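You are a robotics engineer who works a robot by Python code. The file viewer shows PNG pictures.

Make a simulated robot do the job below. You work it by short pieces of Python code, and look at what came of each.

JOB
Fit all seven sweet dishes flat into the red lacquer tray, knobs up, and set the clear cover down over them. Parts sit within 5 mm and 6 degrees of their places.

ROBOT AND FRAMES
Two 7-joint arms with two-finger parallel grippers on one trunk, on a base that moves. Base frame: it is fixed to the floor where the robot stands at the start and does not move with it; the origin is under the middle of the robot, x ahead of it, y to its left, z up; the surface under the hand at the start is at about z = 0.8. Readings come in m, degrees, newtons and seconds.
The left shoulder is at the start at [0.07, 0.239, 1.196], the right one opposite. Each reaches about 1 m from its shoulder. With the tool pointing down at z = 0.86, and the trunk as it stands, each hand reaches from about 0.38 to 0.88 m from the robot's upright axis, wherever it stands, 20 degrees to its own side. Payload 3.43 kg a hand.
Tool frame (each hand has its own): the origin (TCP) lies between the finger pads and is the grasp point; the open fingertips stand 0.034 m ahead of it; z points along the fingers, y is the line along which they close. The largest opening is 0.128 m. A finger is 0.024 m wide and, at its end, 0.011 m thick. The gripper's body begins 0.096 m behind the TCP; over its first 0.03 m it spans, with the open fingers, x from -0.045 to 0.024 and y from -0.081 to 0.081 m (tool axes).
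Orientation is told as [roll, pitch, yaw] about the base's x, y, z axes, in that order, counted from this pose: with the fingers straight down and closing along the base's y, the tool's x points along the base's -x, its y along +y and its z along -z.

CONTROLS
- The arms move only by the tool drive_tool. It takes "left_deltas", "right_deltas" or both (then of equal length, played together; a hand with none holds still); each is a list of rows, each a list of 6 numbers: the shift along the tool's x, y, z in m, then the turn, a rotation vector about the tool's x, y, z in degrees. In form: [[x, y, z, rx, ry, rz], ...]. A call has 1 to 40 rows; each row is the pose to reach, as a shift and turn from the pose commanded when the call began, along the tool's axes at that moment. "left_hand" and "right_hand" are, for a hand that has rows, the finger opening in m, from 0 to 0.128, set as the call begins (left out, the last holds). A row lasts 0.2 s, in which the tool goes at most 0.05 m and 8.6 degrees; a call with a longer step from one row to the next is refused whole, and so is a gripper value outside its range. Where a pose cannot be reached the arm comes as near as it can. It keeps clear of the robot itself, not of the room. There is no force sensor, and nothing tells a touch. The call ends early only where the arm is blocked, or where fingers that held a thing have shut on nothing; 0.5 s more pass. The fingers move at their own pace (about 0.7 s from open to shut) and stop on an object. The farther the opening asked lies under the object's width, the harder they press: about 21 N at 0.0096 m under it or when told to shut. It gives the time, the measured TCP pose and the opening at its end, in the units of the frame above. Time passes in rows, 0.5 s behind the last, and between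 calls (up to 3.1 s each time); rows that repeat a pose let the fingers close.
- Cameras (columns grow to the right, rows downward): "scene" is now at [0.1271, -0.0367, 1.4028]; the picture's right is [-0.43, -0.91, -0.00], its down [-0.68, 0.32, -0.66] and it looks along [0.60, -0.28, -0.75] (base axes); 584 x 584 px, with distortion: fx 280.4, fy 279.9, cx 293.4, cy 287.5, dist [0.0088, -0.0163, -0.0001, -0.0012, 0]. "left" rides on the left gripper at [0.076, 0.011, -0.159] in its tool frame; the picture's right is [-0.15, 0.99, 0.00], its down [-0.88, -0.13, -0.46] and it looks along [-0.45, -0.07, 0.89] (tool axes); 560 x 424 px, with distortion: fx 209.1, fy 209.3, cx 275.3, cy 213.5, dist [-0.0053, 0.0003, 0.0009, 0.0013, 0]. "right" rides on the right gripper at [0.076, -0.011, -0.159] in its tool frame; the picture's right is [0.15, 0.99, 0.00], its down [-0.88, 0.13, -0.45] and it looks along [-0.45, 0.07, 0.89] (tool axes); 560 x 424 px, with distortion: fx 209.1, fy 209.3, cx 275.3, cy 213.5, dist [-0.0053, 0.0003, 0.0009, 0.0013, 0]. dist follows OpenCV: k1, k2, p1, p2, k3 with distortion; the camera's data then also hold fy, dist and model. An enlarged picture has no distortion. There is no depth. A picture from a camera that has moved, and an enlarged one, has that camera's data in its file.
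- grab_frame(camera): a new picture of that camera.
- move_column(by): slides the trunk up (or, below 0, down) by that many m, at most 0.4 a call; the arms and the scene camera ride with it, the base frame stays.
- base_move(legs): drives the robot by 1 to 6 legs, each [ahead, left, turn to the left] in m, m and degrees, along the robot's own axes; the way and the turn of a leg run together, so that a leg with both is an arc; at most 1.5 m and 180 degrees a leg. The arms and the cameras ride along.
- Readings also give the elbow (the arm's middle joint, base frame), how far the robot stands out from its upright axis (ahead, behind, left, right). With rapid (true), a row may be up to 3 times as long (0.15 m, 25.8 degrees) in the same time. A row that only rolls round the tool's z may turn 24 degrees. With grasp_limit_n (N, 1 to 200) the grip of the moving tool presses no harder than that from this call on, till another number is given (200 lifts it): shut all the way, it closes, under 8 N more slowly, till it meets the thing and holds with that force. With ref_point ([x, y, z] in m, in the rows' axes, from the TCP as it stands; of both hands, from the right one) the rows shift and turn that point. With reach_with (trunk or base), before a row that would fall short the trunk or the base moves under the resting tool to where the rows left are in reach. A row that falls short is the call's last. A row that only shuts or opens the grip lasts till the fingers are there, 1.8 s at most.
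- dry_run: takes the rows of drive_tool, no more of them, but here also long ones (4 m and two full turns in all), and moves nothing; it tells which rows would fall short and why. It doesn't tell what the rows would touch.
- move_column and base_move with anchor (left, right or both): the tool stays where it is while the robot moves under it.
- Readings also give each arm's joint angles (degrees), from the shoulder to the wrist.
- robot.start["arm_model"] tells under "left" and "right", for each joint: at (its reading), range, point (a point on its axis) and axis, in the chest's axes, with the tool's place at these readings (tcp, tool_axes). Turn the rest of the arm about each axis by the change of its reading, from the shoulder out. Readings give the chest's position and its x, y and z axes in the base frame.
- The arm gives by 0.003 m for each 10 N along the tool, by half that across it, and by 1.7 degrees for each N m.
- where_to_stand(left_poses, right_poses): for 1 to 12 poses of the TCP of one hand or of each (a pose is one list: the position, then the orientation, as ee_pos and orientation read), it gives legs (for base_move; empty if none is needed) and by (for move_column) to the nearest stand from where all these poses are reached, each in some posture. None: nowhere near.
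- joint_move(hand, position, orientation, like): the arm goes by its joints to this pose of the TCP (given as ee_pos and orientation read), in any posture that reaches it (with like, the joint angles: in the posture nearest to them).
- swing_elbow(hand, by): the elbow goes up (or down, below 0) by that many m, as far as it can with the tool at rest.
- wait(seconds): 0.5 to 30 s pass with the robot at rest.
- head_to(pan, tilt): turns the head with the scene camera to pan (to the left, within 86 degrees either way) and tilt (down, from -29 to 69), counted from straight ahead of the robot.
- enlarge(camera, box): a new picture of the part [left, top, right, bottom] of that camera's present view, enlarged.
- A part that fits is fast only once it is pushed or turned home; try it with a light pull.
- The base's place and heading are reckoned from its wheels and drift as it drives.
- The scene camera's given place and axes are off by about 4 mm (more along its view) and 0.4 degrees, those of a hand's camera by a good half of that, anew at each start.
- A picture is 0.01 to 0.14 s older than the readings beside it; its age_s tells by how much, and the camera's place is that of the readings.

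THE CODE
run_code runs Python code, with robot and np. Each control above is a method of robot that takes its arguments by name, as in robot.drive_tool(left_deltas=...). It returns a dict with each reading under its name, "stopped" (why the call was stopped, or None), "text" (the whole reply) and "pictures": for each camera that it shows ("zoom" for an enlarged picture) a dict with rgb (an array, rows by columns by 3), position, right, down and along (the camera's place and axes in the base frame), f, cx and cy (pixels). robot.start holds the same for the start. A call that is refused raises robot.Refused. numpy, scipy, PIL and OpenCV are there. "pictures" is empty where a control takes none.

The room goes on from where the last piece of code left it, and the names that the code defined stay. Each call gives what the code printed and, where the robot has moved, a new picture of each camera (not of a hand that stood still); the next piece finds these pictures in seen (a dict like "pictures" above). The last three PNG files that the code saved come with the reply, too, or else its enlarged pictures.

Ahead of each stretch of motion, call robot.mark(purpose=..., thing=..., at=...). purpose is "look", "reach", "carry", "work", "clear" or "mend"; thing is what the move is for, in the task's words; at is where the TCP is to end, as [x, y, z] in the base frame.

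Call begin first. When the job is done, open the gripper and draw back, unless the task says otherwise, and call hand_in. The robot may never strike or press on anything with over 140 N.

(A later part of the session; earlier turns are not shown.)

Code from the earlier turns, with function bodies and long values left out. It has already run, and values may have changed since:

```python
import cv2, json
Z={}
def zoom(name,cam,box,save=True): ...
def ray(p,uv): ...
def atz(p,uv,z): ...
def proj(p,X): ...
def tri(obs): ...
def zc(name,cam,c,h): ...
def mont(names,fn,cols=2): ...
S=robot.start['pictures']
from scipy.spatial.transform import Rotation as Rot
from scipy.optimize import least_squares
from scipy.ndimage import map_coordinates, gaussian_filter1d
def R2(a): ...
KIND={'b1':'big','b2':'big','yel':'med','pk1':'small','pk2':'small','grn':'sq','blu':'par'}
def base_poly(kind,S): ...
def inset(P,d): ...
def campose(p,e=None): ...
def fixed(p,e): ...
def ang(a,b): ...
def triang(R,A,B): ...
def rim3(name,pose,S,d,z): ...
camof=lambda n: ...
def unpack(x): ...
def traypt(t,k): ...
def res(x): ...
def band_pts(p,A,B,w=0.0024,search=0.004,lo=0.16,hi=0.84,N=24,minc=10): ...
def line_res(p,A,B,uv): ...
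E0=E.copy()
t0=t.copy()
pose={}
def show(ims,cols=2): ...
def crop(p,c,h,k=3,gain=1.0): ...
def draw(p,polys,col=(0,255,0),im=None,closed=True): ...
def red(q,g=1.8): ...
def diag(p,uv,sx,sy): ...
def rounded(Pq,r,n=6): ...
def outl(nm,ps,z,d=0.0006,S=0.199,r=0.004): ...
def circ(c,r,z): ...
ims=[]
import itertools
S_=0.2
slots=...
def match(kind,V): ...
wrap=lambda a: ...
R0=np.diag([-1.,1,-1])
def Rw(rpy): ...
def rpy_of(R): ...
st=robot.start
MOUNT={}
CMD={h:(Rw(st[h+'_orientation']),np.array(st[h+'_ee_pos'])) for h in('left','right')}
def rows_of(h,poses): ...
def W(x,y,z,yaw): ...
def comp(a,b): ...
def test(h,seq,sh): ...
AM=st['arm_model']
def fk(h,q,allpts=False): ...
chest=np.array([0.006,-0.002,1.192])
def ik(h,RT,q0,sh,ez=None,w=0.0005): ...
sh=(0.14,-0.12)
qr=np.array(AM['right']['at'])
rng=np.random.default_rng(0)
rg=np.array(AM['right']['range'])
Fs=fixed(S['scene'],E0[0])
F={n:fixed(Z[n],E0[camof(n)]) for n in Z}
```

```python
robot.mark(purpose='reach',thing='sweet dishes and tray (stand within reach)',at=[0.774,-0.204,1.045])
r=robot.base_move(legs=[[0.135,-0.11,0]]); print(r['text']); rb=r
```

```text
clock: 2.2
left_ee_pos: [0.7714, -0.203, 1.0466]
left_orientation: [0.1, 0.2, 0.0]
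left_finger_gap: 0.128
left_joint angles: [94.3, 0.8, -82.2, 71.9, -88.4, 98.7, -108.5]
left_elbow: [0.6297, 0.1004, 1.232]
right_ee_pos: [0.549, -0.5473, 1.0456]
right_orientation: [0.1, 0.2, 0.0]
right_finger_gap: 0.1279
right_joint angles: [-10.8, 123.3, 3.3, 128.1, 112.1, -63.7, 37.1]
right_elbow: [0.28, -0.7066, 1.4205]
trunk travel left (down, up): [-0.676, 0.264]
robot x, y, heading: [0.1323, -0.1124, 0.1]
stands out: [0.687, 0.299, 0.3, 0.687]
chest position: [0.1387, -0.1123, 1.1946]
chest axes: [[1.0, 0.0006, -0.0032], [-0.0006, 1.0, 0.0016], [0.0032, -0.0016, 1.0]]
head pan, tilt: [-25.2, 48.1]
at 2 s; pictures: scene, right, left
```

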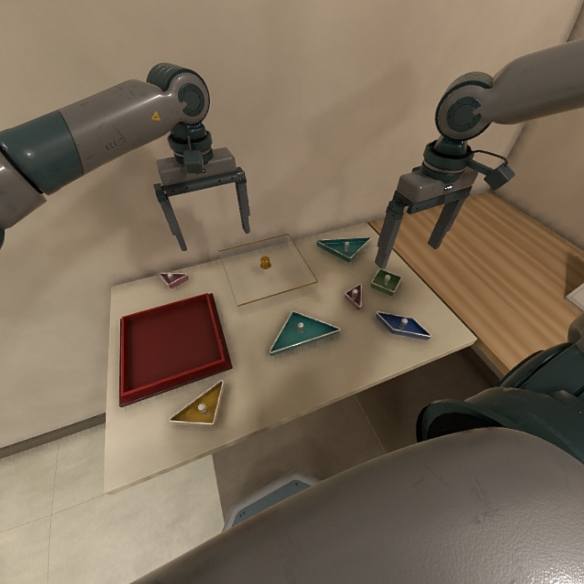

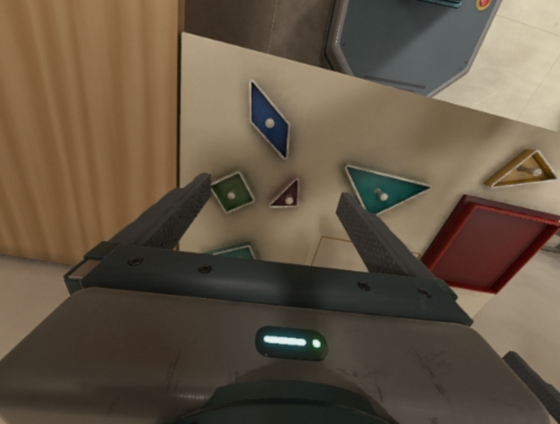

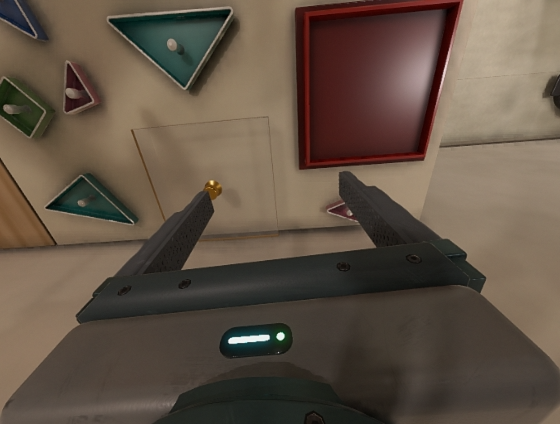

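```python
for h in('left','right'):
    Rt=Rw(rb[h+'_orientation']); tt=np.array(rb[h+'_ee_pos']); Rc,tc=campose(seen[h]); print(h,Rt.T@(tc-tt),tc-S[h]['position'])
print(seen['scene']['position']-S['scene']['position'])
CI={'scene':0,'left':1,'right':2}
G={'zrim':np.array([0.8173]),'d':np.array([0.0023]),'S':np.array([0.2]),'plate':np.array([0.009]),
   'tsh':np.array([0.1019,0.0082,0.1075,0.0063,0.1177,-0.0101,0.1177,-0.0187]),'tray':t0[:3].copy(),'g0':np.zeros(3)}
for c in CI: G['m_'+c]=E0[CI[c]].copy()
for n in pose: G[n+'@0']=pose[n].copy()
state={n:n+'@0' for n in pose}; state['tray']='tray'
_pc={}
def lpoly(nm,G):
    k=(KIND[nm],G['S'][0],G['d'][0])
    if k not in _pc:
        if len(_pc)>500:_pc.clear()
        _pc[k]=inset(base_poly(k[0],k[1]),k[2])
    return _pc[k]
def objRT(key,G):
    v=G[key]
    if len(v)==6: return Rot.from_euler('zxy',[v[2],v[4],v[5]],degrees=True).as_matrix(),np.array([v[0],v[1],v[3]])
    R=np.eye(3); R[:2,:2]=R2(v[2]); return R,np.array([v[0],v[1],G['zrim'][0]+(G['plate'][0] if '@t' in key else 0)])
SQ=np.array([[-1.,-1],[1,-1],[1,1],[-1,1]])
def segs(key,G):
    R,t=objRT(key,G)
    if key.startswith('tray'):
        s=G['tsh']; Ps=[np.c_[SQ*s[2*i],np.full(4,s[2*i+1])]@R.T+t for i in range(4)]
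    else:
        P=lpoly(key.split('@')[0],G); Ps=[P@R[:,:2].T+t]
    return np.concatenate([np.stack([P,np.roll(P,-1,0)],1) for P in Ps])
def camRT(v,G):
    e=G[v['id']]; return v['R']@Rot.from_rotvec(e[3:]).as_matrix(), v['t']+v['R']@e[:3]
def tile(v,i,G_=None): return fixed(v['tiles'][i],(G_ or G)[v['id']])
VIEWS={}
def newview(id,cam,tiles,grp=1):
    R,t=campose(tiles[0]); v=dict(id=id,cam=cam,tiles=tiles,R=R,t=t,obs=[],state=dict(state),grp=grp)
    G[id]=G['m_'+cam].copy(); VIEWS[id]=v; return v
def sample(v,X):
    """X (N,M,3) -> rgb (N,M,3), ok (N): each profile from the sharpest tile that holds it"""
    R,t=camRT(v,G); c=(X-t)@R; n=c[...,:2]/c[...,2:]
    out=np.zeros(X.shape); ok=np.zeros(len(X),bool)
    for p in sorted(v['tiles'],key=lambda p:-p['f']):
        uv=n*p['f']+[p['cx'],p['cy']]; H,Wd=p['rgb'].shape[:2]
        m=~ok&(uv.min((1,2))>2)&(uv[...,0].max(1)<Wd-3)&(uv[...,1].max(1)<H-3)&(c[...,2].min(1)>0)
        if m.any():
            out[m]=cv2.remap(cv2.GaussianBlur(p['rgb'].astype(np.float32),(0,0),0.8),uv[m][...,0].astype(np.float32),uv[m][...,1].astype(np.float32),cv2.INTER_LINEAR); ok|=m
    return out,ok
def find_edge(v,A,B,kind,search):
    L=np.linalg.norm(B-A); u=(B-A)/L; n=np.array([u[1],-u[0],0]); n/=np.linalg.norm(n)
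    mg=0.009 if kind=='band' else 0.006
    fs=np.arange(mg,L-mg,0.0015); ds=0.00005; w=0.003 if kind=='band' else 0.0012
    s=np.arange(-search-w,search+w+ds/2,ds); k=int(round(w/ds))
    X=A+fs[:,None,None]*u+s[None,:,None]*n
    rgb,ok=sample(v,X); out=[]; idx=np.arange(k,len(s)-k)
    for f,c in zip(fs[ok],rgb[ok]):
        if kind=='band':
            pr=c.min(1); g=gaussian_filter1d(pr,2.5,order=1); sm=gaussian_filter1d(pr,4)
            lo=np.minimum(np.minimum(sm[idx-16],sm[idx+16]),sm[idx])
            sc=lo-np.maximum(np.minimum(sm[idx-40],sm[idx-50]),np.minimum(np.minimum(sm[idx+36],sm[idx+42]),sm[idx+50]))
            sc=np.where(sm[idx-58]<0.75*lo,sc,-1)
            i=idx[np.argmax(sc)]
            if sc.max()<6 or c[i].min()<0.62*c[i].max() or sm[i]<70: continue
            i1=i-50+np.argmax(g[i-50:i-9]); i2=i+10+np.argmin(g[i+10:i+51]); wd=s[i2]-s[i1]
            if 0.0023<wd<0.0042: out.append((f,(s[i1]+s[i2])/2,wd))
        else:
            if kind=='in': pr=c[:,0]
            elif kind=='ow': pr=-(c[:,0]-c[:,1])
            else: pr=c[:,1]
            g=gaussian_filter1d(pr,2.5,order=1); i=idx[np.argmax(g[idx])]
            a,b=c[i-k+4],c[i+k-4]
            if pr[i+14]-pr[i-14]<8: continue
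            if kind=='in' and not(b[0]>1.5*b[1] and a[0]>1.3*a[1]): continue
            if kind=='ow' and not(a[0]>1.5*a[1] and b[0]>1.2*b[1]): continue
            if kind=='pl' and not(a[0]>1.2*a[1] and b[1]>70 and b[0]<1.4*b[1] and b[2]<0.9*b[1]): continue
            out.append((f,s[i],0))
    if len(out)<7: return None
    o=np.array(out); I,J=np.triu_indices(len(o),3)
    m=(o[J,1]-o[I,1])/(o[J,0]-o[I,0]); inl=np.abs(o[None,:,1]-o[I,1][:,None]-m[:,None]*(o[None,:,0]-o[I,0][:,None]))<0.00016
    best=inl[np.argmax(inl.sum(1))]
    if best.sum()<7 or best.sum()<0.3*len(o): return None
    o=o[best]; c=np.polyfit(o[:,0],o[:,1],1); ff=o[:,0].mean()+np.array([-1,1])*o[:,0].std()*1.3
    X=A+ff[:,None]*u+np.polyval(c,ff)[:,None]*n; R,t=camRT(v,G)
    return (X-t)@R,len(o),np.median(o[:,2])
def extract(v,search,names=None):
    names=names or list(v['state']); R,t=camRT(v,G)
    v['obs']=[o for o in v['obs'] if o[0] not in names]
    for nm in names:
        sg=segs(v['state'][nm],G)
        for i,(A,B) in enumerate(sg):
            kind='band'; se=search
            if nm=='tray':
                u=(B-A)/np.linalg.norm(B-A); n=np.array([u[1],-u[0],0]); sl_=(t-A)@n/(t-A)[2]  # >0: outer face seen
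                kind=['in','ow','pl','pl'][i//4]
                if i//4==1 and not -0.8<sl_<0.0: continue
                if i//4==2 and sl_>0.0: continue
                if i//4==3 and sl_<0.15: continue
                if i//4<2 and search>0.002: continue
                if i//4==0: se=min(search,0.0012)
            b=find_edge(v,A,B,kind,se)
            if b: v['obs'].append((nm,i,b[0],b[1],b[2]))
def vres(v,G,raw=False):
    R,t=camRT(v,G); r=[]; cache={}
    if not v['obs']: return np.zeros(0)
    for o in v['obs']:
        if o[0] not in cache: cache[o[0]]=(segs(v['state'][o[0]],G)-t)@R
    AB=np.array([cache[o[0]][o[1]] for o in v['obs']]); X=np.array([o[2] for o in v['obs']]); N=np.array([o[3] for o in v['obs']])
    n=np.cross(AB[:,0],AB[:,1]); n/=np.linalg.norm(n,axis=1)[:,None]
    e=np.einsum('ijk,ik->ij',X,n)
    if raw: return e
    wt=np.array([2.0 if(o[0]=='tray' and o[1]>=8) else 1 for o in v['obs']])
    return (e/((0.00005+0.00012*np.linalg.norm(X,axis=2))*(wt*np.sqrt(1+12/N))[:,None])).ravel()
def vprior(v,G):
    R,t=camRT(v,G); m=G['m_'+v['cam']]; Rn=v['R']@Rot.from_rotvec(m[3:]).as_matrix(); tn=v['t']+v['R']@m[:3]
    if v['grp']==0:
        Rg=Rot.from_rotvec([0,0,G['g0'][2]]).as_matrix(); Rn=Rg@Rn; tn=Rg@tn+np.r_[G['g0'][:2],0]
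    return np.r_[(t-tn)/0.001,Rot.from_matrix(R@Rn.T).as_rotvec()/0.002]
def solve(vs,free,extra=None,glob=False,nfev=25):
    sz=[len(G[k]) for k in free]; ix=np.r_[0,np.cumsum(sz)]
    def f(x):
        H=dict(G)
        for k,a,b in zip(free,ix,ix[1:]): H[k]=x[a:b]
        r=[]
        for v in vs:
            e=vres(v,H); r+=[np.sign(e)*np.sqrt(4*np.log1p(e*e/4)+0.02*e*e),vprior(v,H)]
        if glob:
            r+=[H['m_scene']/[.004,.004,.006,.007,.007,.007],H['m_left']/([.002]*3+[.004]*3),H['m_right']/([.002]*3+[.004]*3),H['g0']/[.003,.003,.004]]
        if extra: r.append(extra(H))
        return np.concatenate(r)
    s=least_squares(f,np.concatenate([G[k] for k in free]),x_scale='jac',max_nfev=nfev)
    for k,a,b in zip(free,ix,ix[1:]): G[k]=s.x[a:b].copy()
    return s
def grab(id,cam,pts3=None,size=None):
    p=robot.grab_frame(camera=cam)['pictures'][cam]; q=fixed(p,G['m_'+cam]); H,Wd=p['rgb'].shape[:2]
    if pts3 is None: pts3=list(state)
    X=np.concatenate([np.concatenate([sg[:,0]+(sg[:,1]-sg[:,0])*u for u in np.linspace(0,1,8)]) for sg in [segs(state[n],G) for n in pts3]])
    X=X[(X-q['position'])@q['along']>0.05]; uv=proj(q,X)
    ymax=H if cam=='scene' else 300
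    uv=uv[(uv[:,0]>0)&(uv[:,0]<Wd)&(uv[:,1]>0)&(uv[:,1]<ymax)]
    w=size or (98 if cam=='scene' else 112); hh=w if cam=='scene' else w*3//4; ov=14; tiles=[]
    for y in np.arange(max(0,int(uv[:,1].min())-8),uv[:,1].max(),hh-ov):
        for x in np.arange(max(0,int(uv[:,0].min())-8),uv[:,0].max(),w-ov):
            x0,y0=int(min(x,Wd-w)),int(min(y,H-hh))
            if ((uv[:,0]>x0)&(uv[:,0]<x0+w)&(uv[:,1]>y0)&(uv[:,1]<y0+hh)).any():
                tiles.append(robot.enlarge(camera=cam,box=[x0,y0,x0+w,y0+hh])['pictures']['zoom'])
    v=newview(id,cam,tiles); v['full']=p; return v
def lock(v,free=(),names=None,searches=(0.005,0.0025,0.0015,0.0008),extra=None):
    for se in searches:
        extract(v,se,names); s=solve([v],[v['id']]+list(free),extra)
    return s
def rep(v):
    e=vres(v,G,True)*1000; d={}
    for o,x in zip(v['obs'],e): d.setdefault(o[0],[]).append('%d(%d):%.2f,%.2f'%(o[1],o[3],*x))
    print(v['id'],'rms %.2f'%e.std(),'prior',vprior(v,G).round(1))
    return d
for c in CI: newview(c[0]+'0',c,[Z[n] for n in Z if n[0]==c[0] and n not in('s_lg','s_rg','s_w','l_w','s_b')],0)
for c in CI: grab(c[0]+'1',c)
import time; tt=time.time()
for v in VIEWS.values(): lock(v); d=rep(v); print(len(v['tiles']),{k:len(x) for k,x in d.items()})
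print(time.time()-tt)
show([VIEWS['l1']['tiles'][0]['rgb']],1)
```

```text
left [ 0.0772  0.011  -0.158 ] [ 0.1341 -0.11    0.0013]
right [ 0.0787 -0.0114 -0.1587] [ 0.1336 -0.11   -0.0005]
[ 0.1337 -0.1095  0.0001]
s0 rms 0.19 prior [ 0.4 -0.4  0.6  0.1  0.5  0. ]
12 {'yel': 3, 'b1': 3, 'b2': 3, 'pk2': 3, 'pk1': 3, 'blu': 4, 'grn': 2, 'tray': 9}
l0 rms 0.19 prior [ 0.3  0.6 -0.2 -0.5 -0.  -0.4]
10 {'yel': 3, 'b1': 3, 'b2': 3, 'pk2': 3, 'grn': 3, 'tray': 10}
r0 rms 0.13 prior [ 0.9  0.1  0.  -0.1  0.7  0.7]
7 {'yel': 3, 'b1': 3, 'pk2': 3, 'blu': 4, 'grn': 2, 'tray': 3}
s1 rms 0.22 prior [ 0.6 -1.1  0.6  0.3  0.3 -0.1]
10 {'yel': 3, 'b1': 3, 'b2': 3, 'pk2': 3, 'pk1': 3, 'blu': 4, 'grn': 4, 'tray': 7}
l1 rms 0.30 prior [-0.7  0.4 -0.7 -0.7 -1.2 -0.8]
18 {'b1': 3, 'b2': 3, 'pk2': 3, 'pk1': 2, 'blu': 2, 'grn': 3, 'tray': 9}
r1 rms 0.23 prior [ 2.   0.   1.3 -0.4  1.4 -0.3]
14 {'yel': 3, 'b1': 3, 'b2': 2, 'pk2': 3, 'blu': 4, 'grn': 4, 'tray': 6}
6.893203973770142
at 2 s; pictures: v007.png
```

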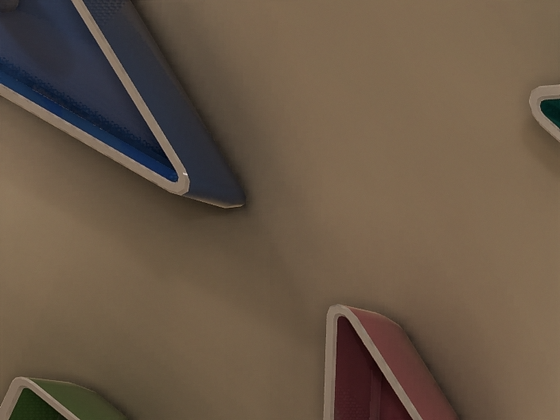

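```python
tsh0=G['tsh'].copy()
def gsolve(vs,nfev=20):
    ks=sorted({v['state'][o[0]] for v in vs for o in v['obs']})
    free=['zrim','d','S','tsh','g0','m_scene','m_left','m_right','plate']+ks+[v['id'] for v in vs]
    K0={k:G[k].copy() for k in ks}
    return solve(vs,free,lambda H:np.r_[(H['tsh']-tsh0)/0.001,(H['S']-0.2)/0.003,(H['plate']-0.009)/0.002,np.concatenate([(H[k]-K0[k])[:3]/[.01,.01,5] for k in ks])],True,nfev)
tt=time.time()
for it in range(2):
    s=gsolve(list(VIEWS.values()))
    if it==0:
        for v in VIEWS.values(): extract(v,0.0008)
print(time.time()-tt,s.cost,len(s.fun))
for k in G: print(k,G[k]*(1000 if k in('d','S','tsh') or k[:2]=='m_' else 1))
for v in VIEWS.values(): d=rep(v); print(d['tray'],d['b1'])
```

```text
5.843714952468872 77.31435861095852 397
zrim [0.8171]
d [2.1289]
S [198.6788]
plate [0.009]
tsh [101.8421   8.6465 107.6305   5.8728 118.2065 -10.1968 117.0063 -19.9403]
tray [ 0.7003 -0.0353 -3.8537]
g0 [-0.0002 -0.      0.0007]
m_scene [ 3.2956  3.3609  1.0134 -4.4149  1.7799  4.5308]
m_left [ 0.4284  0.4439 -0.362  -3.0197  1.3025 -1.7894]
m_right [ 0.0034  0.6238  0.1781  0.8884 -0.9444  2.4033]
yel@0 [  0.5075  -0.0662 -28.8722]
b1@0 [  0.5955  -0.3267 129.8019]
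b2@0 [  0.8079  -0.5953 -65.6576]
pk2@0 [   0.6296   -0.5071 -170.1057]
pk1@0 [  0.9056  -0.0698 -72.7252]
blu@0 [ 0.4969 -0.5633 51.1578]
grn@0 [ 0.6352 -0.62   32.4767]
s0 [ 0.0032  0.0037  0.0006 -0.0045  0.0016  0.0042]
l0 [ 0.0008  0.0008 -0.0006 -0.0027  0.002  -0.0026]
r0 [0.     0.0005 0.0005 0.0011 0.     0.0014]
s1 [ 0.0036  0.0033  0.0014 -0.0047  0.0016  0.0047]
l1 [ 0.0006  0.     -0.0003 -0.004   0.0012 -0.0021]
r1 [ 0.0002  0.0011 -0.      0.0009 -0.0018  0.0034]
s0 rms 0.11 prior [-0.3  0.3  0.1 -0.   0.1 -0.2]
['0(128):0.16,0.18', '1(120):-0.14,0.02', '2(128):0.04,0.08', '3(123):0.01,0.16', '4(135):-0.00,0.02', '6(134):-0.01,0.03', '8(150):0.11,0.10', '10(150):-0.08,-0.02', '15(98):-0.24,-0.02'] ['0(77):0.04,0.06', '1(101):-0.05,0.06', '2(71):-0.06,0.05']
l0 rms 0.13 prior [ 0.4 -0.1  0.4  0.2  0.1  0.2]
['0(107):0.13,0.13', '1(75):0.28,-0.11', '2(59):0.13,-0.01', '3(116):-0.12,-0.07', '4(121):-0.03,-0.02', '5(82):0.02,-0.28', '6(66):0.20,0.05', '8(130):0.11,0.10', '9(68):-0.02,-0.53', '10(80):-0.01,-0.11'] ['0(77):0.04,0.11', '1(114):0.14,0.20', '2(77):-0.01,0.02']
r0 rms 0.08 prior [-0.1 -0.2 -0.4  0.2  0.1  0.3]
['2(52):-0.08,-0.02', '3(97):-0.06,-0.02', '15(119):0.22,0.20'] ['0(72):-0.09,-0.06', '1(101):-0.03,-0.02', '2(77):-0.01,0.02']
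s1 rms 0.17 prior [ 0.1 -0.4 -0.2  0.1  0.1  0. ]
['0(124):-0.81,-0.81', '1(107):0.00,0.01', '2(128):0.00,-0.04', '3(128):-0.02,-0.02', '6(136):-0.02,0.01', '10(150):-0.17,-0.18', '15(148):0.15,0.11'] ['0(76):0.08,0.05', '1(110):-0.09,-0.08', '2(77):0.02,-0.04']
l1 rms 0.19 prior [-0.3  0.2 -0.3 -0.2 -0.5  0.1]
['0(128):-0.80,-0.78', '1(128):0.02,0.04', '2(70):-0.11,-0.09', '3(126):0.03,0.03', '5(136):-0.02,-0.02', '7(88):0.01,0.01', '9(150):-0.05,-0.05', '10(100):0.45,0.63', '11(44):-0.02,-0.02'] ['0(70):-0.00,0.01', '1(114):-0.03,-0.06', '2(77):0.06,0.03']
r1 rms 0.09 prior [ 0.3  0.2  0.4 -0.2 -0.  -0.7]
['0(109):0.02,-0.00', '1(74):0.02,0.04', '2(114):-0.01,-0.02', '3(113):-0.09,0.07', '5(40):0.01,-0.05', '15(147):-0.32,-0.26'] ['0(72):-0.07,-0.08', '1(114):0.08,0.00', '2(62):0.03,-0.09']
at 2 s; pictures: none, as the robot has not moved
```

```python
import inspect
def find_edge(v,A,B,kind,search):
    L=np.linalg.norm(B-A); u=(B-A)/L; n=np.array([u[1],-u[0],0]); n/=np.linalg.norm(n)
    mg=0.009 if kind=='band' else 0.006
    fs=np.arange(mg,L-mg,0.0015); ds=0.00005; w=0.003 if kind=='band' else 0.0012
    s=np.arange(-search-w,search+w+ds/2,ds); k=int(round(w/ds))
    X=A+fs[:,None,None]*u+s[None,:,None]*n
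    rgb,ok=sample(v,X); out=[]; idx=np.arange(k,len(s)-k)
    for f,c in zip(fs[ok],rgb[ok]):
        if kind=='band':
            pr=c.min(1); g=gaussian_filter1d(pr,2.5,order=1); sm=gaussian_filter1d(pr,4)
            lo=np.minimum(np.minimum(sm[idx-16],sm[idx+16]),sm[idx])
            sc=lo-np.maximum(np.minimum(sm[idx-40],sm[idx-50]),np.minimum(np.minimum(sm[idx+36],sm[idx+42]),sm[idx+50]))
            sc=np.where(sm[idx-58]<0.75*lo,sc,-1)
            i=idx[np.argmax(sc)]
            if sc.max()<6 or c[i].min()<0.62*c[i].max() or sm[i]<70: continue
            i1=i-50+np.argmax(g[i-50:i-9]); i2=i+10+np.argmin(g[i+10:i+51]); wd=s[i2]-s[i1]
            if 0.0023<wd<0.0042: out.append((f,(s[i1]+s[i2])/2,wd))
        else:
            if kind=='in': pr=c[:,0]
            elif kind=='ow': pr=-(c[:,0]-c[:,1])
            else: pr=c[:,1]
            g=gaussian_filter1d(pr,2.5,order=1)
            pk=idx[(g[idx]>=g[idx-1])&(g[idx]>g[idx+1])&(g[idx]>0.5*g[idx].max())]
            if not len(pk): continue
            i=pk[np.argmax(g[pk])]
            if kind=='in' and pk[-1]>i+12: i=pk[-1]
            a,b=c[i-k+4],c[i+k-4]
            if pr[i+14]-pr[i-14]<8: continue
            if kind=='in' and not(b[0]>1.5*b[1] and c[i-10,0]>1.3*c[i-10,1]): continue
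            if kind=='ow' and not(a[0]>1.5*a[1] and b[0]>1.2*b[1]): continue
            if kind=='pl' and not(a[0]>1.2*a[1] and b[1]>70 and b[0]<1.4*b[1] and b[2]<0.9*b[1]): continue
            out.append((f,s[i],0))
    if len(out)<7: return None
    o=np.array(out); I,J=np.triu_indices(len(o),3)
    m=(o[J,1]-o[I,1])/(o[J,0]-o[I,0]); inl=np.abs(o[None,:,1]-o[I,1][:,None]-m[:,None]*(o[None,:,0]-o[I,0][:,None]))<0.00016
    best=inl[np.argmax(inl.sum(1))]
    if best.sum()<7 or best.sum()<0.3*len(o): return None
    o=o[best]; c=np.polyfit(o[:,0],o[:,1],1); ff=o[:,0].mean()+np.array([-1,1])*o[:,0].std()*1.3
    X=A+ff[:,None]*u+np.polyval(c,ff)[:,None]*n; R,t=camRT(v,G)
    return (X-t)@R,len(o),np.median(o[:,2])
for v in VIEWS.values(): extract(v,0.0008)
s=gsolve(list(VIEWS.values())); print(s.cost,G['S'],G['d'],G['tsh'],G['zrim'],G['tray'])
sl={n:match(kd,(np.array(V)*[-1,1]*S_/4)@R2(90).T) for n,(kd,V) in slots.items()}
asg=dict(b1='A',b2='B',pk1='s2',pk2='s1',yel='M',grn='Q',blu='P')
slot={n:min(sl[s],key=lambda o:abs(wrap(o[2]+t0[2]-pose[n][2]))).copy() for n,s in asg.items()}
for n in slot: slot[n][:2]*=G['S'][0]/0.2
def outer(n,ps): return rounded(inset(base_poly(KIND[n],G['S'][0]),G['d'][0]-0.0015),0.004,8)@R2(ps[2]).T+ps[:2]
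def gaps(loc,half=0.1001):
    out={}; a=np.radians(np.arange(0,360,0.05)); D=np.c_[np.cos(a),np.sin(a)]
    O={n:outer(n,p) for n,p in loc.items()}
    for n in O:
        for w,g in zip(('far','left','near','right'),half-np.r_[O[n].max(0),-O[n].min(0)]):
            if g<0.003: out[n+'-'+w]=round(float(g*1000),2)
    for n,m in itertools.combinations(O,2):
        g=((O[m]@D.T).min(0)-(O[n]@D.T).max(0)).max()
        if g<0.0035: out[n+'-'+m]=round(float(g*1000),2)
    return out
print(gaps(slot))
for n in slot: print(n,slot[n],comp(G['tray'],slot[n]),wrap(slot[n][2]+G['tray'][2]-G[n+'@0'][2]))
# paths
from scipy.spatial.transform import Slerp
def ease(u): return u*u*(3-2*u)
def line(a,b,n):
    sp=Slerp([0,1],Rot.from_matrix([a[0],b[0]]))
    return [(sp(e).as_matrix(),a[1]+(b[1]-a[1])*e) for e in ease(np.arange(1,n+1)/n)]
def arc(a,b,up=0.025,top=None,down=0.0,v=0.04,w=7.5,acc=0.012):
    """straight up by up, a rounded way over at height top, and down to b"""
    top=top or max(a[1][2]+up,b[1][2]+down)+0.02
    p0=a[1]+[0,0,up]; p3=b[1]+[0,0,down]; hc=(8*top-p0[2]-p3[2])/6
    p1=np.r_[p0[:2],max(hc,p0[2])] if up>0 else p0+(p3-p0)*[.33,.33,.1]; p2=np.r_[p3[:2],max(hc,p3[2]) if up>0 else top]
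    u=np.linspace(0,1,300)[:,None]; P=(1-u)**3*p0+3*u*(1-u)**2*p1+3*u*u*(1-u)*p2+u**3*p3; e=ease(u[:,0])
    P=np.r_[np.linspace(a[1],p0,30),P,np.linspace(p3,b[1],30)]; e=np.r_[np.zeros(30),e,np.ones(30)]
    th=np.degrees(Rot.from_matrix(a[0].T@b[0]).magnitude())
    c=np.r_[0,np.cumsum(np.maximum(np.linalg.norm(np.diff(P,axis=0),axis=1),np.diff(e)*th/w*v)+1e-9)]
    for n in range(2,60):
        k=np.arange(n); sp=np.minimum(v,np.minimum(k+0.6,(n-k-0.6)*0.8)*acc)
        if sp.sum()>=c[-1]: break
    cs=np.cumsum(sp)/sp.sum()*c[-1]; sl_=Slerp([0,1],Rot.from_matrix([a[0],b[0]]))
    return [(sl_(np.clip(np.interp(x,c,e),0,1)).as_matrix(),np.array([np.interp(x,c,P[:,i]) for i in range(3)])) for x in cs]
LOG=[]
def drive(paths,**kw):
    a={h+'_deltas':rows_of(h,p) for h,p in paths.items()}
    r=robot.drive_tool(**a,**kw)
    for h,p in paths.items():
        CMD[h]=p[-1]
        print(h,'n',len(p),'cmd',CMD[h][1],rpy_of(CMD[h][0]).round(2),'read',r[h+'_ee_pos'],r[h+'_orientation'],'gap',r[h+'_finger_gap'],'q',r[h+'_joint angles'])
    print('stopped:',r['stopped'],'t',r['clock'],'chest',r['chest position'])
    if r['stopped']: print(r['text'])
    LOG.append(r); return r
def dry(paths): return robot.dry_run(**{h+'_deltas':rows_of(h,p) for h,p in paths.items()})['text']
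NOM={'left':np.array([0.076,0.011,-0.159]),'right':np.array([0.076,-0.011,-0.159])}
for h in NOM:
    R=Rw([0.1,0.15,0]); CMD[h]=(R,(np.array(rb[h+'_ee_pos'])+VIEWS[h[0]+'1']['t']-R@NOM[h])/2); print(CMD[h][1])
ZG=G['zrim'][0]+0.034+0.002
pth=arc(CMD['left'],W(*G['b1@0'][:2],ZG+0.04,-10),up=0,top=0.97)
print(np.array([p[1] for p in pth])); print(dry({'left':pth}))
```

```text
50.86249369866694 [0.1987] [0.0021] [ 0.1019  0.0086  0.1076  0.0058  0.1182 -0.0103  0.117  -0.0199] [0.8172] [ 0.7003 -0.0355 -3.8524]
{'b1-near': 1.39, 'b2-left': 1.39, 'pk2-right': 1.39, 'yel-far': 1.39, 'yel-right': 1.39, 'blu-far': 1.39, 'b1-b2': 1.26, 'b1-pk2': 1.26, 'b1-grn': 1.26, 'b2-pk1': 1.26, 'b2-blu': 1.26, 'pk1-grn': 1.26, 'pk1-blu': 1.26, 'pk2-grn': 1.26, 'yel-grn': 1.26, 'yel-blu': 1.26}
b1 [ -0.0582  -0.     135.    ] [  0.6422  -0.0316 131.1476] 1.3441115031266975
b2 [-0.      0.0582 45.    ] [ 0.7042  0.0226 41.1476] 106.79317723399862
pk1 [  0.0291   0.     315.    ] [  0.7293  -0.0374 -48.8524] 23.862617199621468
pk2 [ -0.0497  -0.0788 225.    ] [   0.6454   -0.1107 -138.8524] 31.2496460618828
yel [ 0.0702 -0.0702 90.    ] [ 0.7656 -0.1103 86.1476] 115.0209799554766
grn [-0.     -0.0497 45.    ] [ 0.6969 -0.085  41.1476] 8.671260246337027
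blu [ 0.0745  0.0248 90.    ] [ 0.7763 -0.0157 86.1476] 34.99417939328134
[ 0.7709 -0.203   1.0461]
[ 0.5477 -0.5475  1.0455]
[[ 0.7654 -0.2069  1.0446]
 [ 0.7509 -0.2171  1.0398]
 [ 0.7277 -0.2335  1.0305]
 [ 0.6986 -0.254   1.0162]
 [ 0.6706 -0.2738  0.9991]
 [ 0.644  -0.2925  0.9789]
 [ 0.6201 -0.3094  0.9543]
 [ 0.6043 -0.3206  0.9298]
 [ 0.5972 -0.3255  0.9096]
 [ 0.5956 -0.3267  0.8969]
 [ 0.5955 -0.3268  0.8932]]
every row is in reach
at 2 s; pictures: scene
```

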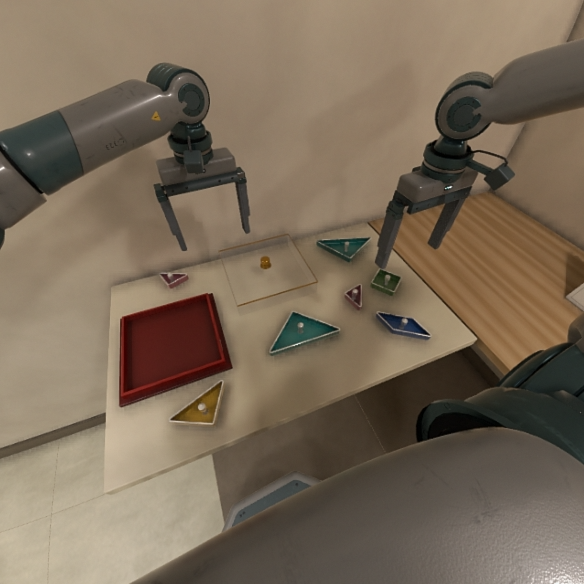

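```python
robot.mark(purpose='reach',thing='large teal sweet dish (near)',at=[*map(float,G['b1@0'][:2]),float(ZG)])
r=drive({'left':arc(CMD['left'],W(*G['b1@0'][:2],ZG+0.03,-5),up=0,top=0.97)},left_hand=0.032)
v=grab('l2','left'); lock(v); print(rep(v))
def tipzoom(h,gap):
    R,_=MOUNT[h]; q=dict(S[h]); q.update(position=NOM[h],right=R[:,0],down=R[:,1],along=R[:,2])
    c=proj(q,[0,0,0.034])[0].round()
    z=robot.enlarge(camera=h,box=[c[0]-44,c[1]-33,c[0]+44,c[1]+33])['pictures']['zoom']
    z.update(position=NOM[h],right=R[:,0],down=R[:,1],along=R[:,2]); return z
tz=tipzoom('left',0.032); tzc=crop(tz,(280,210),200,2,1.5); show([tzc['rgb']],1)
```

```text
left n 11 cmd [ 0.5955 -0.3268  0.8832] [ 0.  0. -5.] read [0.5955, -0.3289, 0.8818] [0.0, -0.3, -5.0] gap 0.0319 q [81.9, -11.5, -93.0, 87.4, -98.3, 88.1, -85.8]
stopped: None t 5.7 chest [0.1385, -0.1129, 1.196]
l2 rms 0.05 prior [ 0.6  0.  -0.9 -0.3  0.1  0.8]
{'yel': ['0(28):-0.05,-0.01', '1(37):-0.10,-0.01'], 'b1': ['0(58):-0.03,0.00', '1(111):-0.02,-0.00', '2(58):0.02,0.02'], 'pk2': ['0(30):0.06,0.01', '1(39):-0.01,-0.06', '2(29):-0.08,-0.02'], 'blu': ['0(51):-0.01,-0.01', '1(28):-0.02,-0.00', '2(29):0.00,0.01'], 'grn': ['0(30):0.05,0.05', '1(32):0.03,0.03', '2(32):0.00,-0.00', '3(32):0.03,0.02'], 'tray': ['0(91):-0.00,0.03', '1(77):0.00,0.03', '3(50):0.03,0.01', '12(24):-0.05,-0.07', '15(77):-0.16,-0.15']}
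at 6 s; pictures: scene, left, v008.png
```

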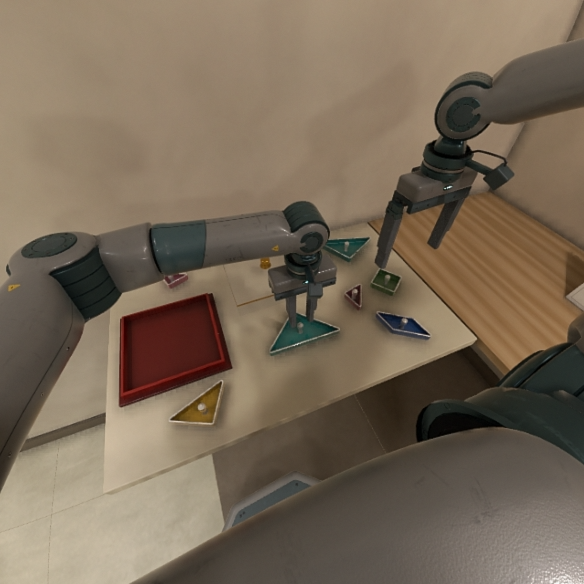

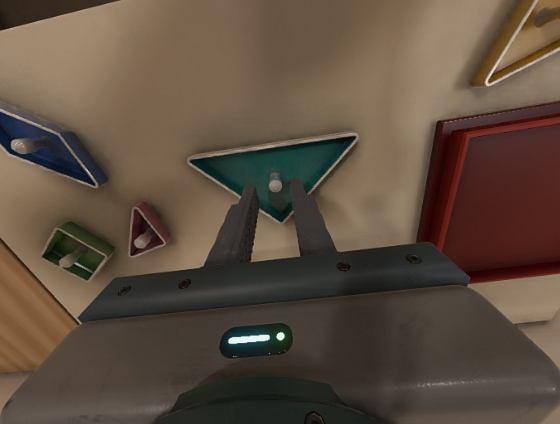

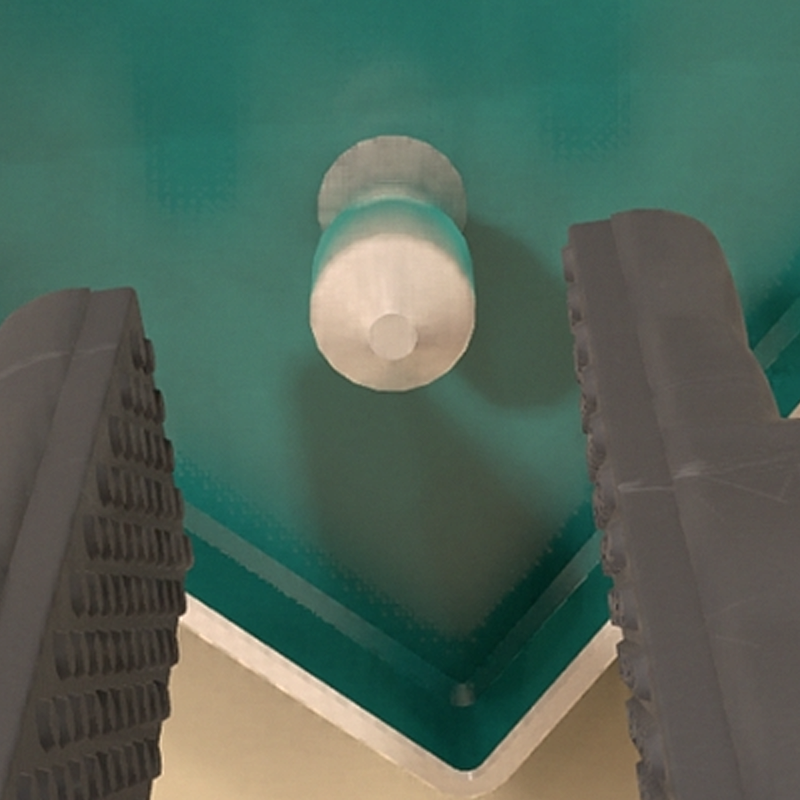

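```python
s=gsolve(list(VIEWS.values())); print(s.cost,G['S'],G['d'],G['tsh'],G['zrim'],G['tray'],G['m_left']*1000)
FT={'left':[(Z['l_f1'],(322,86),1,-1,.128),(Z['l_f1'],(386,294),-1,-1,.128),(Z['l_f2'],(210,92),1,1,.128),(Z['l_f2'],(210,315),-1,1,.128),(tzc,(135,286),1,-1,.0319),(tzc,(569,223),1,1,.0319)],
    'right':[(Z['r_f1'],(351,98),1,-1,.128),(Z['r_f1'],(351,324),-1,-1,.128),(Z['r_f2'],(236,90),1,1,.128),(Z['r_f2'],(173,297),-1,1,.128)]}
HE={}
def handeye(h):
    Rm=MOUNT[h][0]@Rot.from_rotvec(G['m_'+h][3:]).as_matrix(); tn=NOM[h]+MOUNT[h][0]@G['m_'+h][:3]
    def f(x):
        r=[]; R=Rot.from_rotvec([0,0,x[5]]).as_matrix()@Rm
        for p,uv,sx,sy,g in FT[h]:
            c=(np.array([sx*x[4],sy*(g/2+x[3]),0.034])-x[:3])@R
            r+=list((c[:2]/c[2]-(np.array(uv)-[p['cx'],p['cy']])/p['f'])*c[2]/0.00015)
        return np.r_[r,(x[:3]-tn)/0.003,x[3]/0.0005]
    s=least_squares(f,np.r_[tn,0,0.0116,0]); print(h,s.x*1000,s.fun.round(1)); HE[h]=(Rm,s.x[:3])
handeye('left'); handeye('right')
def toolpose(v):
    R,t=camRT(v,G); Rm,tm=HE[v['cam']]; Rt=R@Rm.T; return Rt,t-Rt@tm
Rt,tt=toolpose(v); print(tt,rpy_of(Rt),'tip',tt+Rt[:,2]*0.034,G['b1@0'])
q=dict(tzc); R,t_=camRT(v,G); q.update(position=t_,right=R[:,0],down=R[:,1],along=R[:,2]); print('knob',atz(q,(393,336),G['zrim'][0]+0.0165))
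print(tri([(q,np.array((393,336.))),(fixed(Z['l_big1'],G['l0']),np.array((276,212.))),(fixed(Z['r_big1'],G['r0']),np.array((270,249.)))]))
```

```text
53.275838576003174 [0.1987] [0.0021] [ 0.1018  0.0086  0.1076  0.0058  0.1182 -0.0103  0.1169 -0.0201] [0.8174] [ 0.7002 -0.0356 -3.8763] [ 0.4592  0.4861 -0.1842 -2.8935  1.0845 -2.1249]
left [  76.9473   13.199  -162.423     0.9137   11.7496    1.7239] [-0.3  0.5  0.4 -0.8 -0.3 -0.5  0.9  0.6  0.2 -0.4 -0.7  0.6  0.5  0.6 -1.   1.8]
right [  76.6293  -11.861  -159.6054   -0.0781   11.645    -1.6977] [ 0.4  0.6 -0.4 -0.4  0.5 -0.5 -0.5  0.3  0.4 -0.4 -0.1 -0.2]
[ 0.5963 -0.3288  0.8796] [ 0.0727 -0.153  -5.0137] tip [ 0.5964 -0.3288  0.8456] [  0.5953  -0.3268 129.7768]
knob [[ 0.5961 -0.3269  0.8339]]
(array([ 0.5953, -0.3269,  0.833 ]), [array([ -2.2, -13.9]), array([-0.1,  3.2]), array([0.8, 0. ])])
at 6 s; pictures: none, as the robot has not moved
```

```python
vs=grab('s2','scene'); lock(vs); rep(vs)
def look3(vw,X,half=24):
    c=proj(fixed(vw['full'],G[vw['id']]),X)[0].round(); hy=half if vw['cam']=='scene' else half*0.75
    return fixed(robot.enlarge(camera=vw['cam'],box=[c[0]-half,c[1]-hy,c[0]+half,c[1]+hy])['pictures']['zoom'],G[vw['id']])
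q=crop(look3(vs,tt+Rt[:,2]*0.03),(292,292),200,2,1.3)
def pads(Rt,tt,g): return [np.array([[.012,s*g/2,.034],[-.012,s*g/2,.034],[-.012,s*g/2,.0],[.012,s*g/2,.0]])@Rt.T+tt for s in(-1,1)]
show([draw(q,pads(Rt,tt,0.0337))],1)
```

```text
s2 rms 0.09 prior [-0.3 -0.1 -0.3  0.1  0.  -0. ]
at 6 s; pictures: v009.png
```

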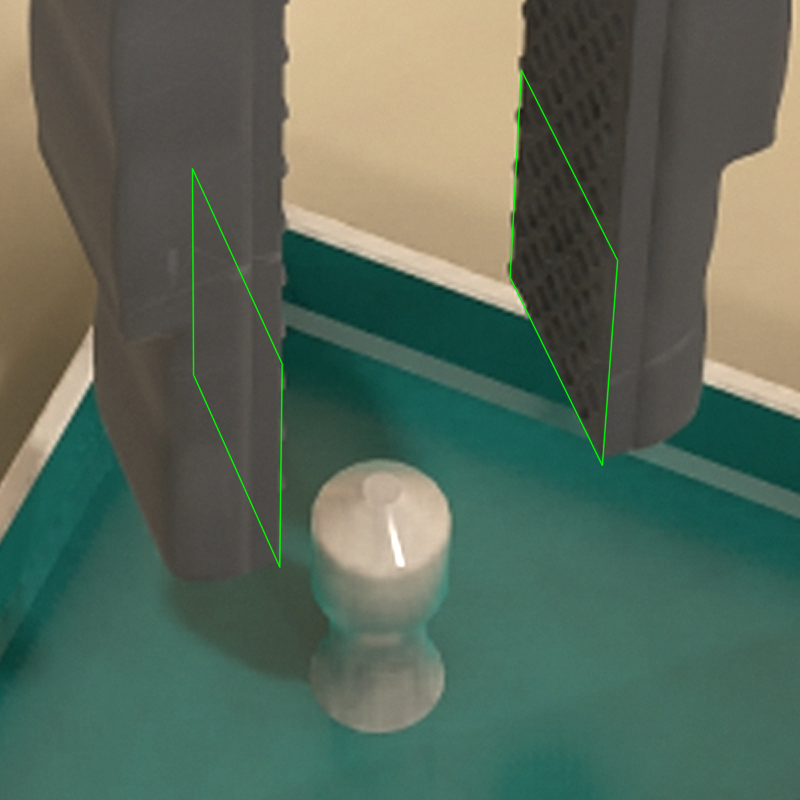

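```python
def mul(a,b): return (a[0]@b[0],a[0]@b[1]+a[1])
def inv(a): return (a[0].T,-a[0].T@a[1])
def tocmd(h,actual,want): return mul(CMD[h],mul(inv(actual),want))
nv=[2]
def vid(c): nv[0]+=1; return c[0]+str(nv[0])
def pose6(T):
    a=Rot.from_matrix(T[0]).as_euler('zxy',degrees=True); return np.array([T[1][0],T[1][1],a[0],T[1][2],a[1],a[2]])
INH={}
def heldview(h,nm,guess):
    id=vid(h); key=nm+'@h'+id; G[key]=pose6(guess); g0=G[key].copy(); state[nm]=key
    v=grab(id,h); others=[n for n in state if n!=nm]
    ex=lambda H:(H[key]-g0)/[.005,.005,5,.005,5,5]
    for se in(0.005,0.0025,0.0015,0.0008):
        extract(v,se); solve([v],[id,key],ex)
    T=objRT(key,G); tp=toolpose(v); INH[nm]=mul(inv(tp),T)
    d=rep(v); print({k:(x if k in(nm,'tray') else len(x)) for k,x in d.items()})
    print(nm,'pose',G[key],'tool',tp[1],rpy_of(tp[0]).round(2),'in hand mm',(INH[nm][1]*1000).round(2),pose6(mul((R0,np.zeros(3)),INH[nm]))[[2,4,5]].round(2))
    return v
def pick(h,nm,v,yaw,pitch=0,dz=0.0015):
    act=toolpose(v); R=Rw([0,pitch,yaw]); tip=np.r_[G[state[nm]][:2],G['zrim'][0]+dz]
    want=(R,tip-R[:,2]*0.034); print('corr mm',((want[1]-act[1])*1000).round(1))
    assert np.linalg.norm((want[1]-act[1])[:2])<0.008
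    r=drive({h:line(CMD[h],tocmd(h,act,want),4)})
    assert not r['stopped']
    r=drive({h:[CMD[h]]},**{h+'_hand':0.0})
    return heldview(h,nm,objRT(state[nm],G))
v=pick('left','b1',VIEWS['l2'],-5)
show([look3(v,G[state['b1']][[0,1,3]],60)['rgb']],1)
```

```text
corr mm [ -0.9   2.  -26.6]
left n 4 cmd [ 0.5945 -0.3248  0.8566] [-0.07  0.15 -4.99] read [0.5945, -0.3245, 0.8576] [0.0, -0.3, -5.0] gap 0.0319 q [80.0, -11.3, -94.9, 87.2, -100.1, 86.5, -85.8]
stopped: None t 7.0 chest [0.1385, -0.1129, 1.196]
left n 1 cmd [ 0.5945 -0.3248  0.8566] [-0.07  0.15 -4.99] read [0.5953, -0.325, 0.8559] [0.0, -0.3, -5.0] gap 0.0132 q [80.0, -11.3, -94.9, 87.0, -100.0, 86.5, -86.0]
stopped: None t 7.6 chest [0.1384, -0.1129, 1.196]
l3 rms 0.07 prior [-0.4 -0.8  1.1 -0.3 -0.4 -0.7]
{'yel': 2, 'b1': ['0(54):0.00,-0.00', '1(111):-0.00,0.00', '2(51):0.00,-0.00'], 'pk2': 3, 'blu': 3, 'grn': 4, 'tray': ['0(87):0.02,0.05', '1(59):0.00,0.01', '3(34):0.00,0.02', '12(27):-0.12,-0.12', '15(61):-0.29,-0.24']}
b1 pose [  0.5955  -0.3255 129.889    0.8175   0.057    0.0131] tool [ 0.5953 -0.3257  0.8544] [ 0.14 -0.1  -4.99] in hand mm [-0.13  0.11 36.98] [134.88  -0.09   0.12]
at 8 s; pictures: scene, left, v010.png
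```

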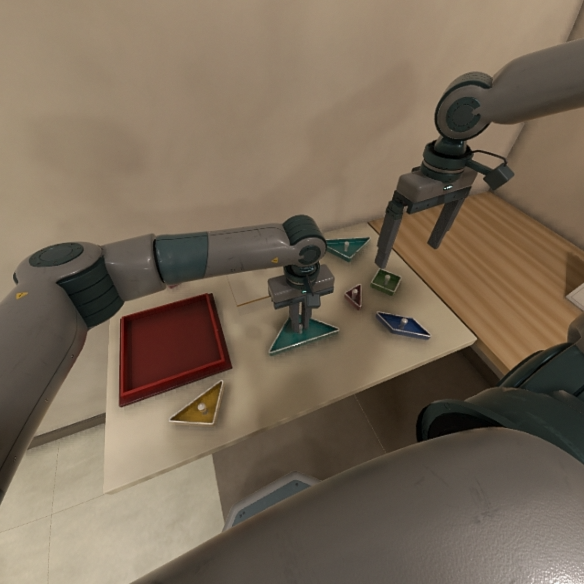

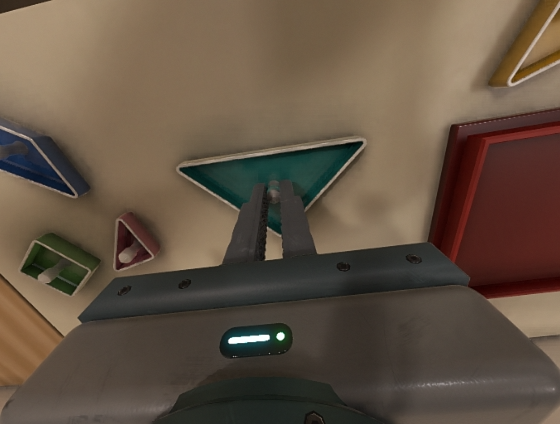

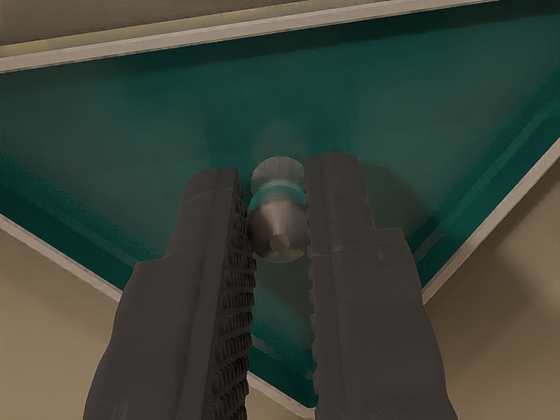

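```python
G['plate']=np.array([0.0098])
def slotT(nm,dz=0,loc=None):
    p=comp(G[state['tray']],slot[nm] if loc is None else loc); R=np.eye(3); R[:2,:2]=R2(p[2]); return R,np.r_[p[:2],G['zrim'][0]+G['plate'][0]+dz]
def local(nm):
    t=G[state['tray']]; p=G[state[nm]]; return np.r_[R2(-t[2])@(p[:2]-t[:2]),wrap(p[2]-t[2])]
def err(nm):
    e=local(nm)-slot[nm]; return np.r_[e[:2]*1000,wrap(e[2])].round(2)
def carry(h,nm,v,thing,top=0.06,up=0.025,down=0.012,hov=0.026,**kw):
    act=toolpose(v); want=mul(slotT(nm,hov),inv(INH[nm]))
    b=(want[0]@act[0].T@CMD[h][0],want[1]+CMD[h][1]-act[1])
    pth=arc(CMD[h],b,up=up,top=CMD[h][1][2]+top,down=down,**kw); d=dry({h:pth}); assert d=='every row is in reach',d
    robot.mark(purpose='carry',thing=thing,at=[float(x) for x in b[1]-[0,0,hov]])
    r=drive({h:pth})
    v=heldview(h,nm,slotT(nm,hov)); print('err',err(nm),'act-cmd',((toolpose(v)[1]-CMD[h][1])*1000).round(1)); return v
v=carry('left','b1',v,'large teal sweet dish (near)')
```

```text
left n 13 cmd [ 0.6411 -0.0309  0.8923] [-0.13  0.14 -3.75] read [0.6085, -0.2286, 0.9117] [0.0, 0.0, -4.5] gap 0.0 q [84.1, 1.9, -90.5, 101.9, -96.0, 90.5, -84.6]
stopped: stopped in row 6 (left hand): the held thing left the tool; the commanded pose is now the measured one t 9.3 chest [0.1385, -0.1128, 1.1956]
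clock: 9.3
left_ee_pos: [0.6085, -0.2286, 0.9117]
left_orientation: [0.0, 0.0, -4.5]
left_finger_gap: 0.0
left_joint angles: [84.1, 1.9, -90.5, 101.9, -96.0, 90.5, -84.6]
left_elbow: [0.6309, 0.1115, 1.1505]
right_ee_pos: [0.5489, -0.5493, 1.0458]
right_orientation: [0.2, 0.2, 0.0]
right_finger_gap: 0.1279
right_joint angles: [-10.8, 123.2, 3.3, 127.9, 112.2, -63.7, 37.0]
right_elbow: [0.2794, -0.7087, 1.4215]
left joints allow a turn about the tool's z of: [80.0, -260.0]
trunk travel left (down, up): [-0.675, 0.265]
robot x, y, heading: [0.1323, -0.1124, 0.1]
stands out: [0.567, 0.299, 0.302, 0.689]
chest position: [0.1385, -0.1128, 1.1956]
chest axes: [[1.0, 0.0005, -0.0034], [-0.0005, 1.0, 0.0025], [0.0034, -0.0025, 1.0]]
head pan, tilt: [-25.2, 48.1]
stopped in row 6 (left hand): the held thing left the tool; the commanded pose is now the measured one
l4 rms 0.08 prior [-0.5  0.1  1.2 -0.7 -0.3 -0.4]
{'yel': 3, 'b2': 1, 'pk2': 3, 'blu': 2, 'grn': 4, 'tray': ['0(65):-0.00,-0.38', '1(28):0.00,-0.01', '2(128):-0.03,0.04', '3(128):-0.09,-0.04']}
b1 pose [  0.6422  -0.0316 131.1237   0.8532   0.       0.    ] tool [ 0.6088 -0.2293  0.91  ] [ 0.06  0.11 -4.54] in hand mm [-17.74 199.63  56.9 ] [135.66  -0.06  -0.11]
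err [-0. -0.  0.] act-cmd [ -32.3 -198.4   17.6]
at 9 s; pictures: scene, left, 174_zoom.png, 175_zoom.png, 176_zoom.png
```

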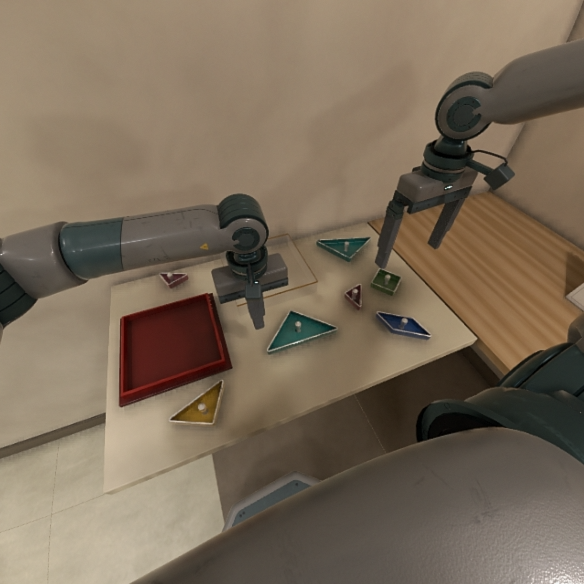

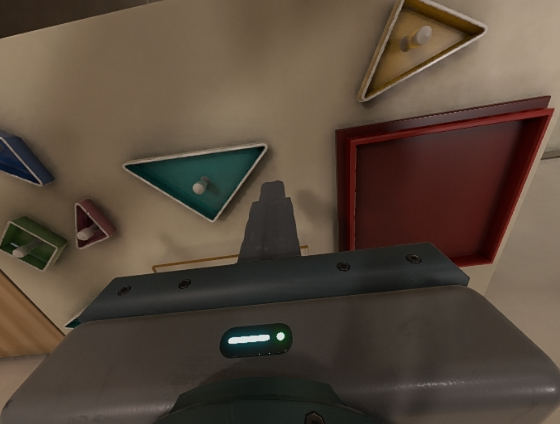

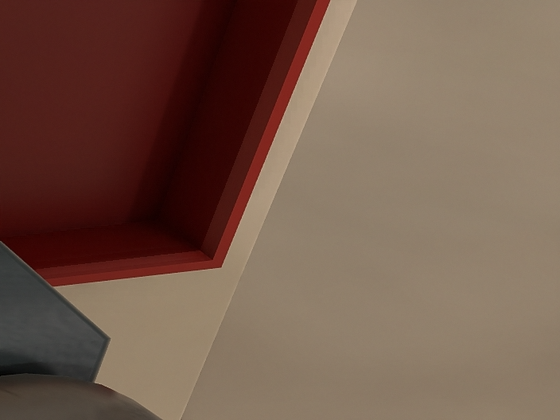

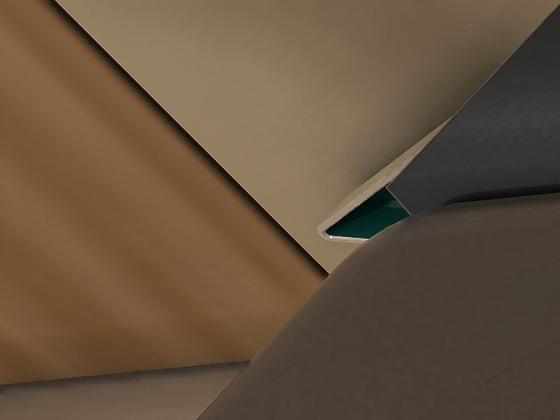

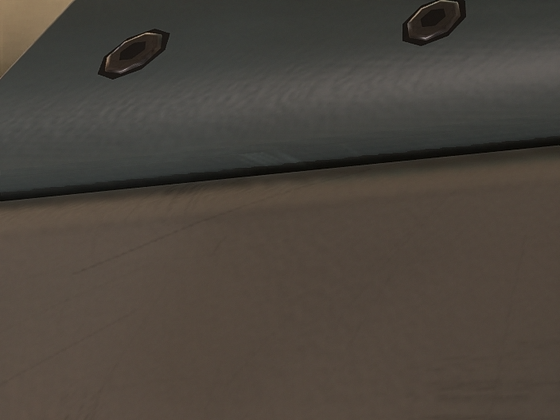

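```python
v=VIEWS['l4']; G['b1@1']=G['b1@0']+[0.003,0.009,0]; state['b1']='b1@1'; v['state']['b1']='b1@1'
lock(v,['b1@1'],searches=(0.007,0.004,0.0015,0.0008)); print(rep(v)['b1'],G['b1@1'],G['b1@0'])
vs=grab(vid('s'),'scene'); lock(vs); print(rep(vs)['b1'])
def render(vw,X,half=0.025,n=560,gain=1.3):
    """virtual view, centred on X, upright, from the view's tiles"""
    R,t=camRT(vw,G); a=np.array(X)-t; dist=np.linalg.norm(a); a/=dist; rt=np.cross(a,[0,0,1]); rt/=np.linalg.norm(rt); dn=np.cross(a,rt)
    q=dict(position=t,right=rt,down=dn,along=a,f=n/2/half*dist,cx=(n-1)/2,cy=(n-1)/2)
    uu,vv=np.meshgrid(np.arange(n),np.arange(n)); c=ray(q,np.c_[uu.ravel(),vv.ravel()])@R; nn=(c[:,:2]/c[:,2:]).reshape(n,n,2); out=np.zeros((n,n,3))
    for p in sorted(vw['tiles'],key=lambda p:p['f']):
        uv=(nn*p['f']+[p['cx'],p['cy']]).astype(np.float32); H,Wd=p['rgb'].shape[:2]; m=(uv.min(2)>1)&(uv[...,0]<Wd-2)&(uv[...,1]<H-2)
        out[m]=cv2.remap(p['rgb'],uv[...,0],uv[...,1],cv2.INTER_CUBIC)[m]
    q['rgb']=np.clip(out*gain,0,255).astype(np.uint8); return q
ims=[]
for id,nm in[('l2','pk2'),('l2','blu'),('l4','b1'),('l2','b1'),('l3','b1'),(vs['id'],'b1')]:
    vw=VIEWS[id]; c=objRT(vw['state'][nm],G)[1]; q=render(vw,c+[0,0,0.004],gain=1.5 if id[0]=='l' else 1.1)
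    im=draw(q,[circ(c,0.007,c[2]),circ(c,0.007,c[2]+0.012),circ(c,0.002,c[2]+0.0165)])
    if id in('l3','l2') and nm=='b1': im=draw(q,pads(*toolpose(vw),{'l3':0.015,'l2':0.0337}[id]),(255,255,0),im)
    ims.append(im)
show(ims,3)
```

```text
l4 rms 0.08 prior [-0.5  0.1  1.2 -0.7 -0.3 -0.4]
Traceback (most recent call last):
  File "code25", line 3, in <module>
    lock(v,['b1@1'],searches=(0.007,0.004,0.0015,0.0008)); print(rep(v)['b1'],G['b1@1'],G['b1@0'])
                                                                 ~~~~~~^^^^^^
KeyError: 'b1'
at 9 s; pictures: none, as the robot has not moved
```

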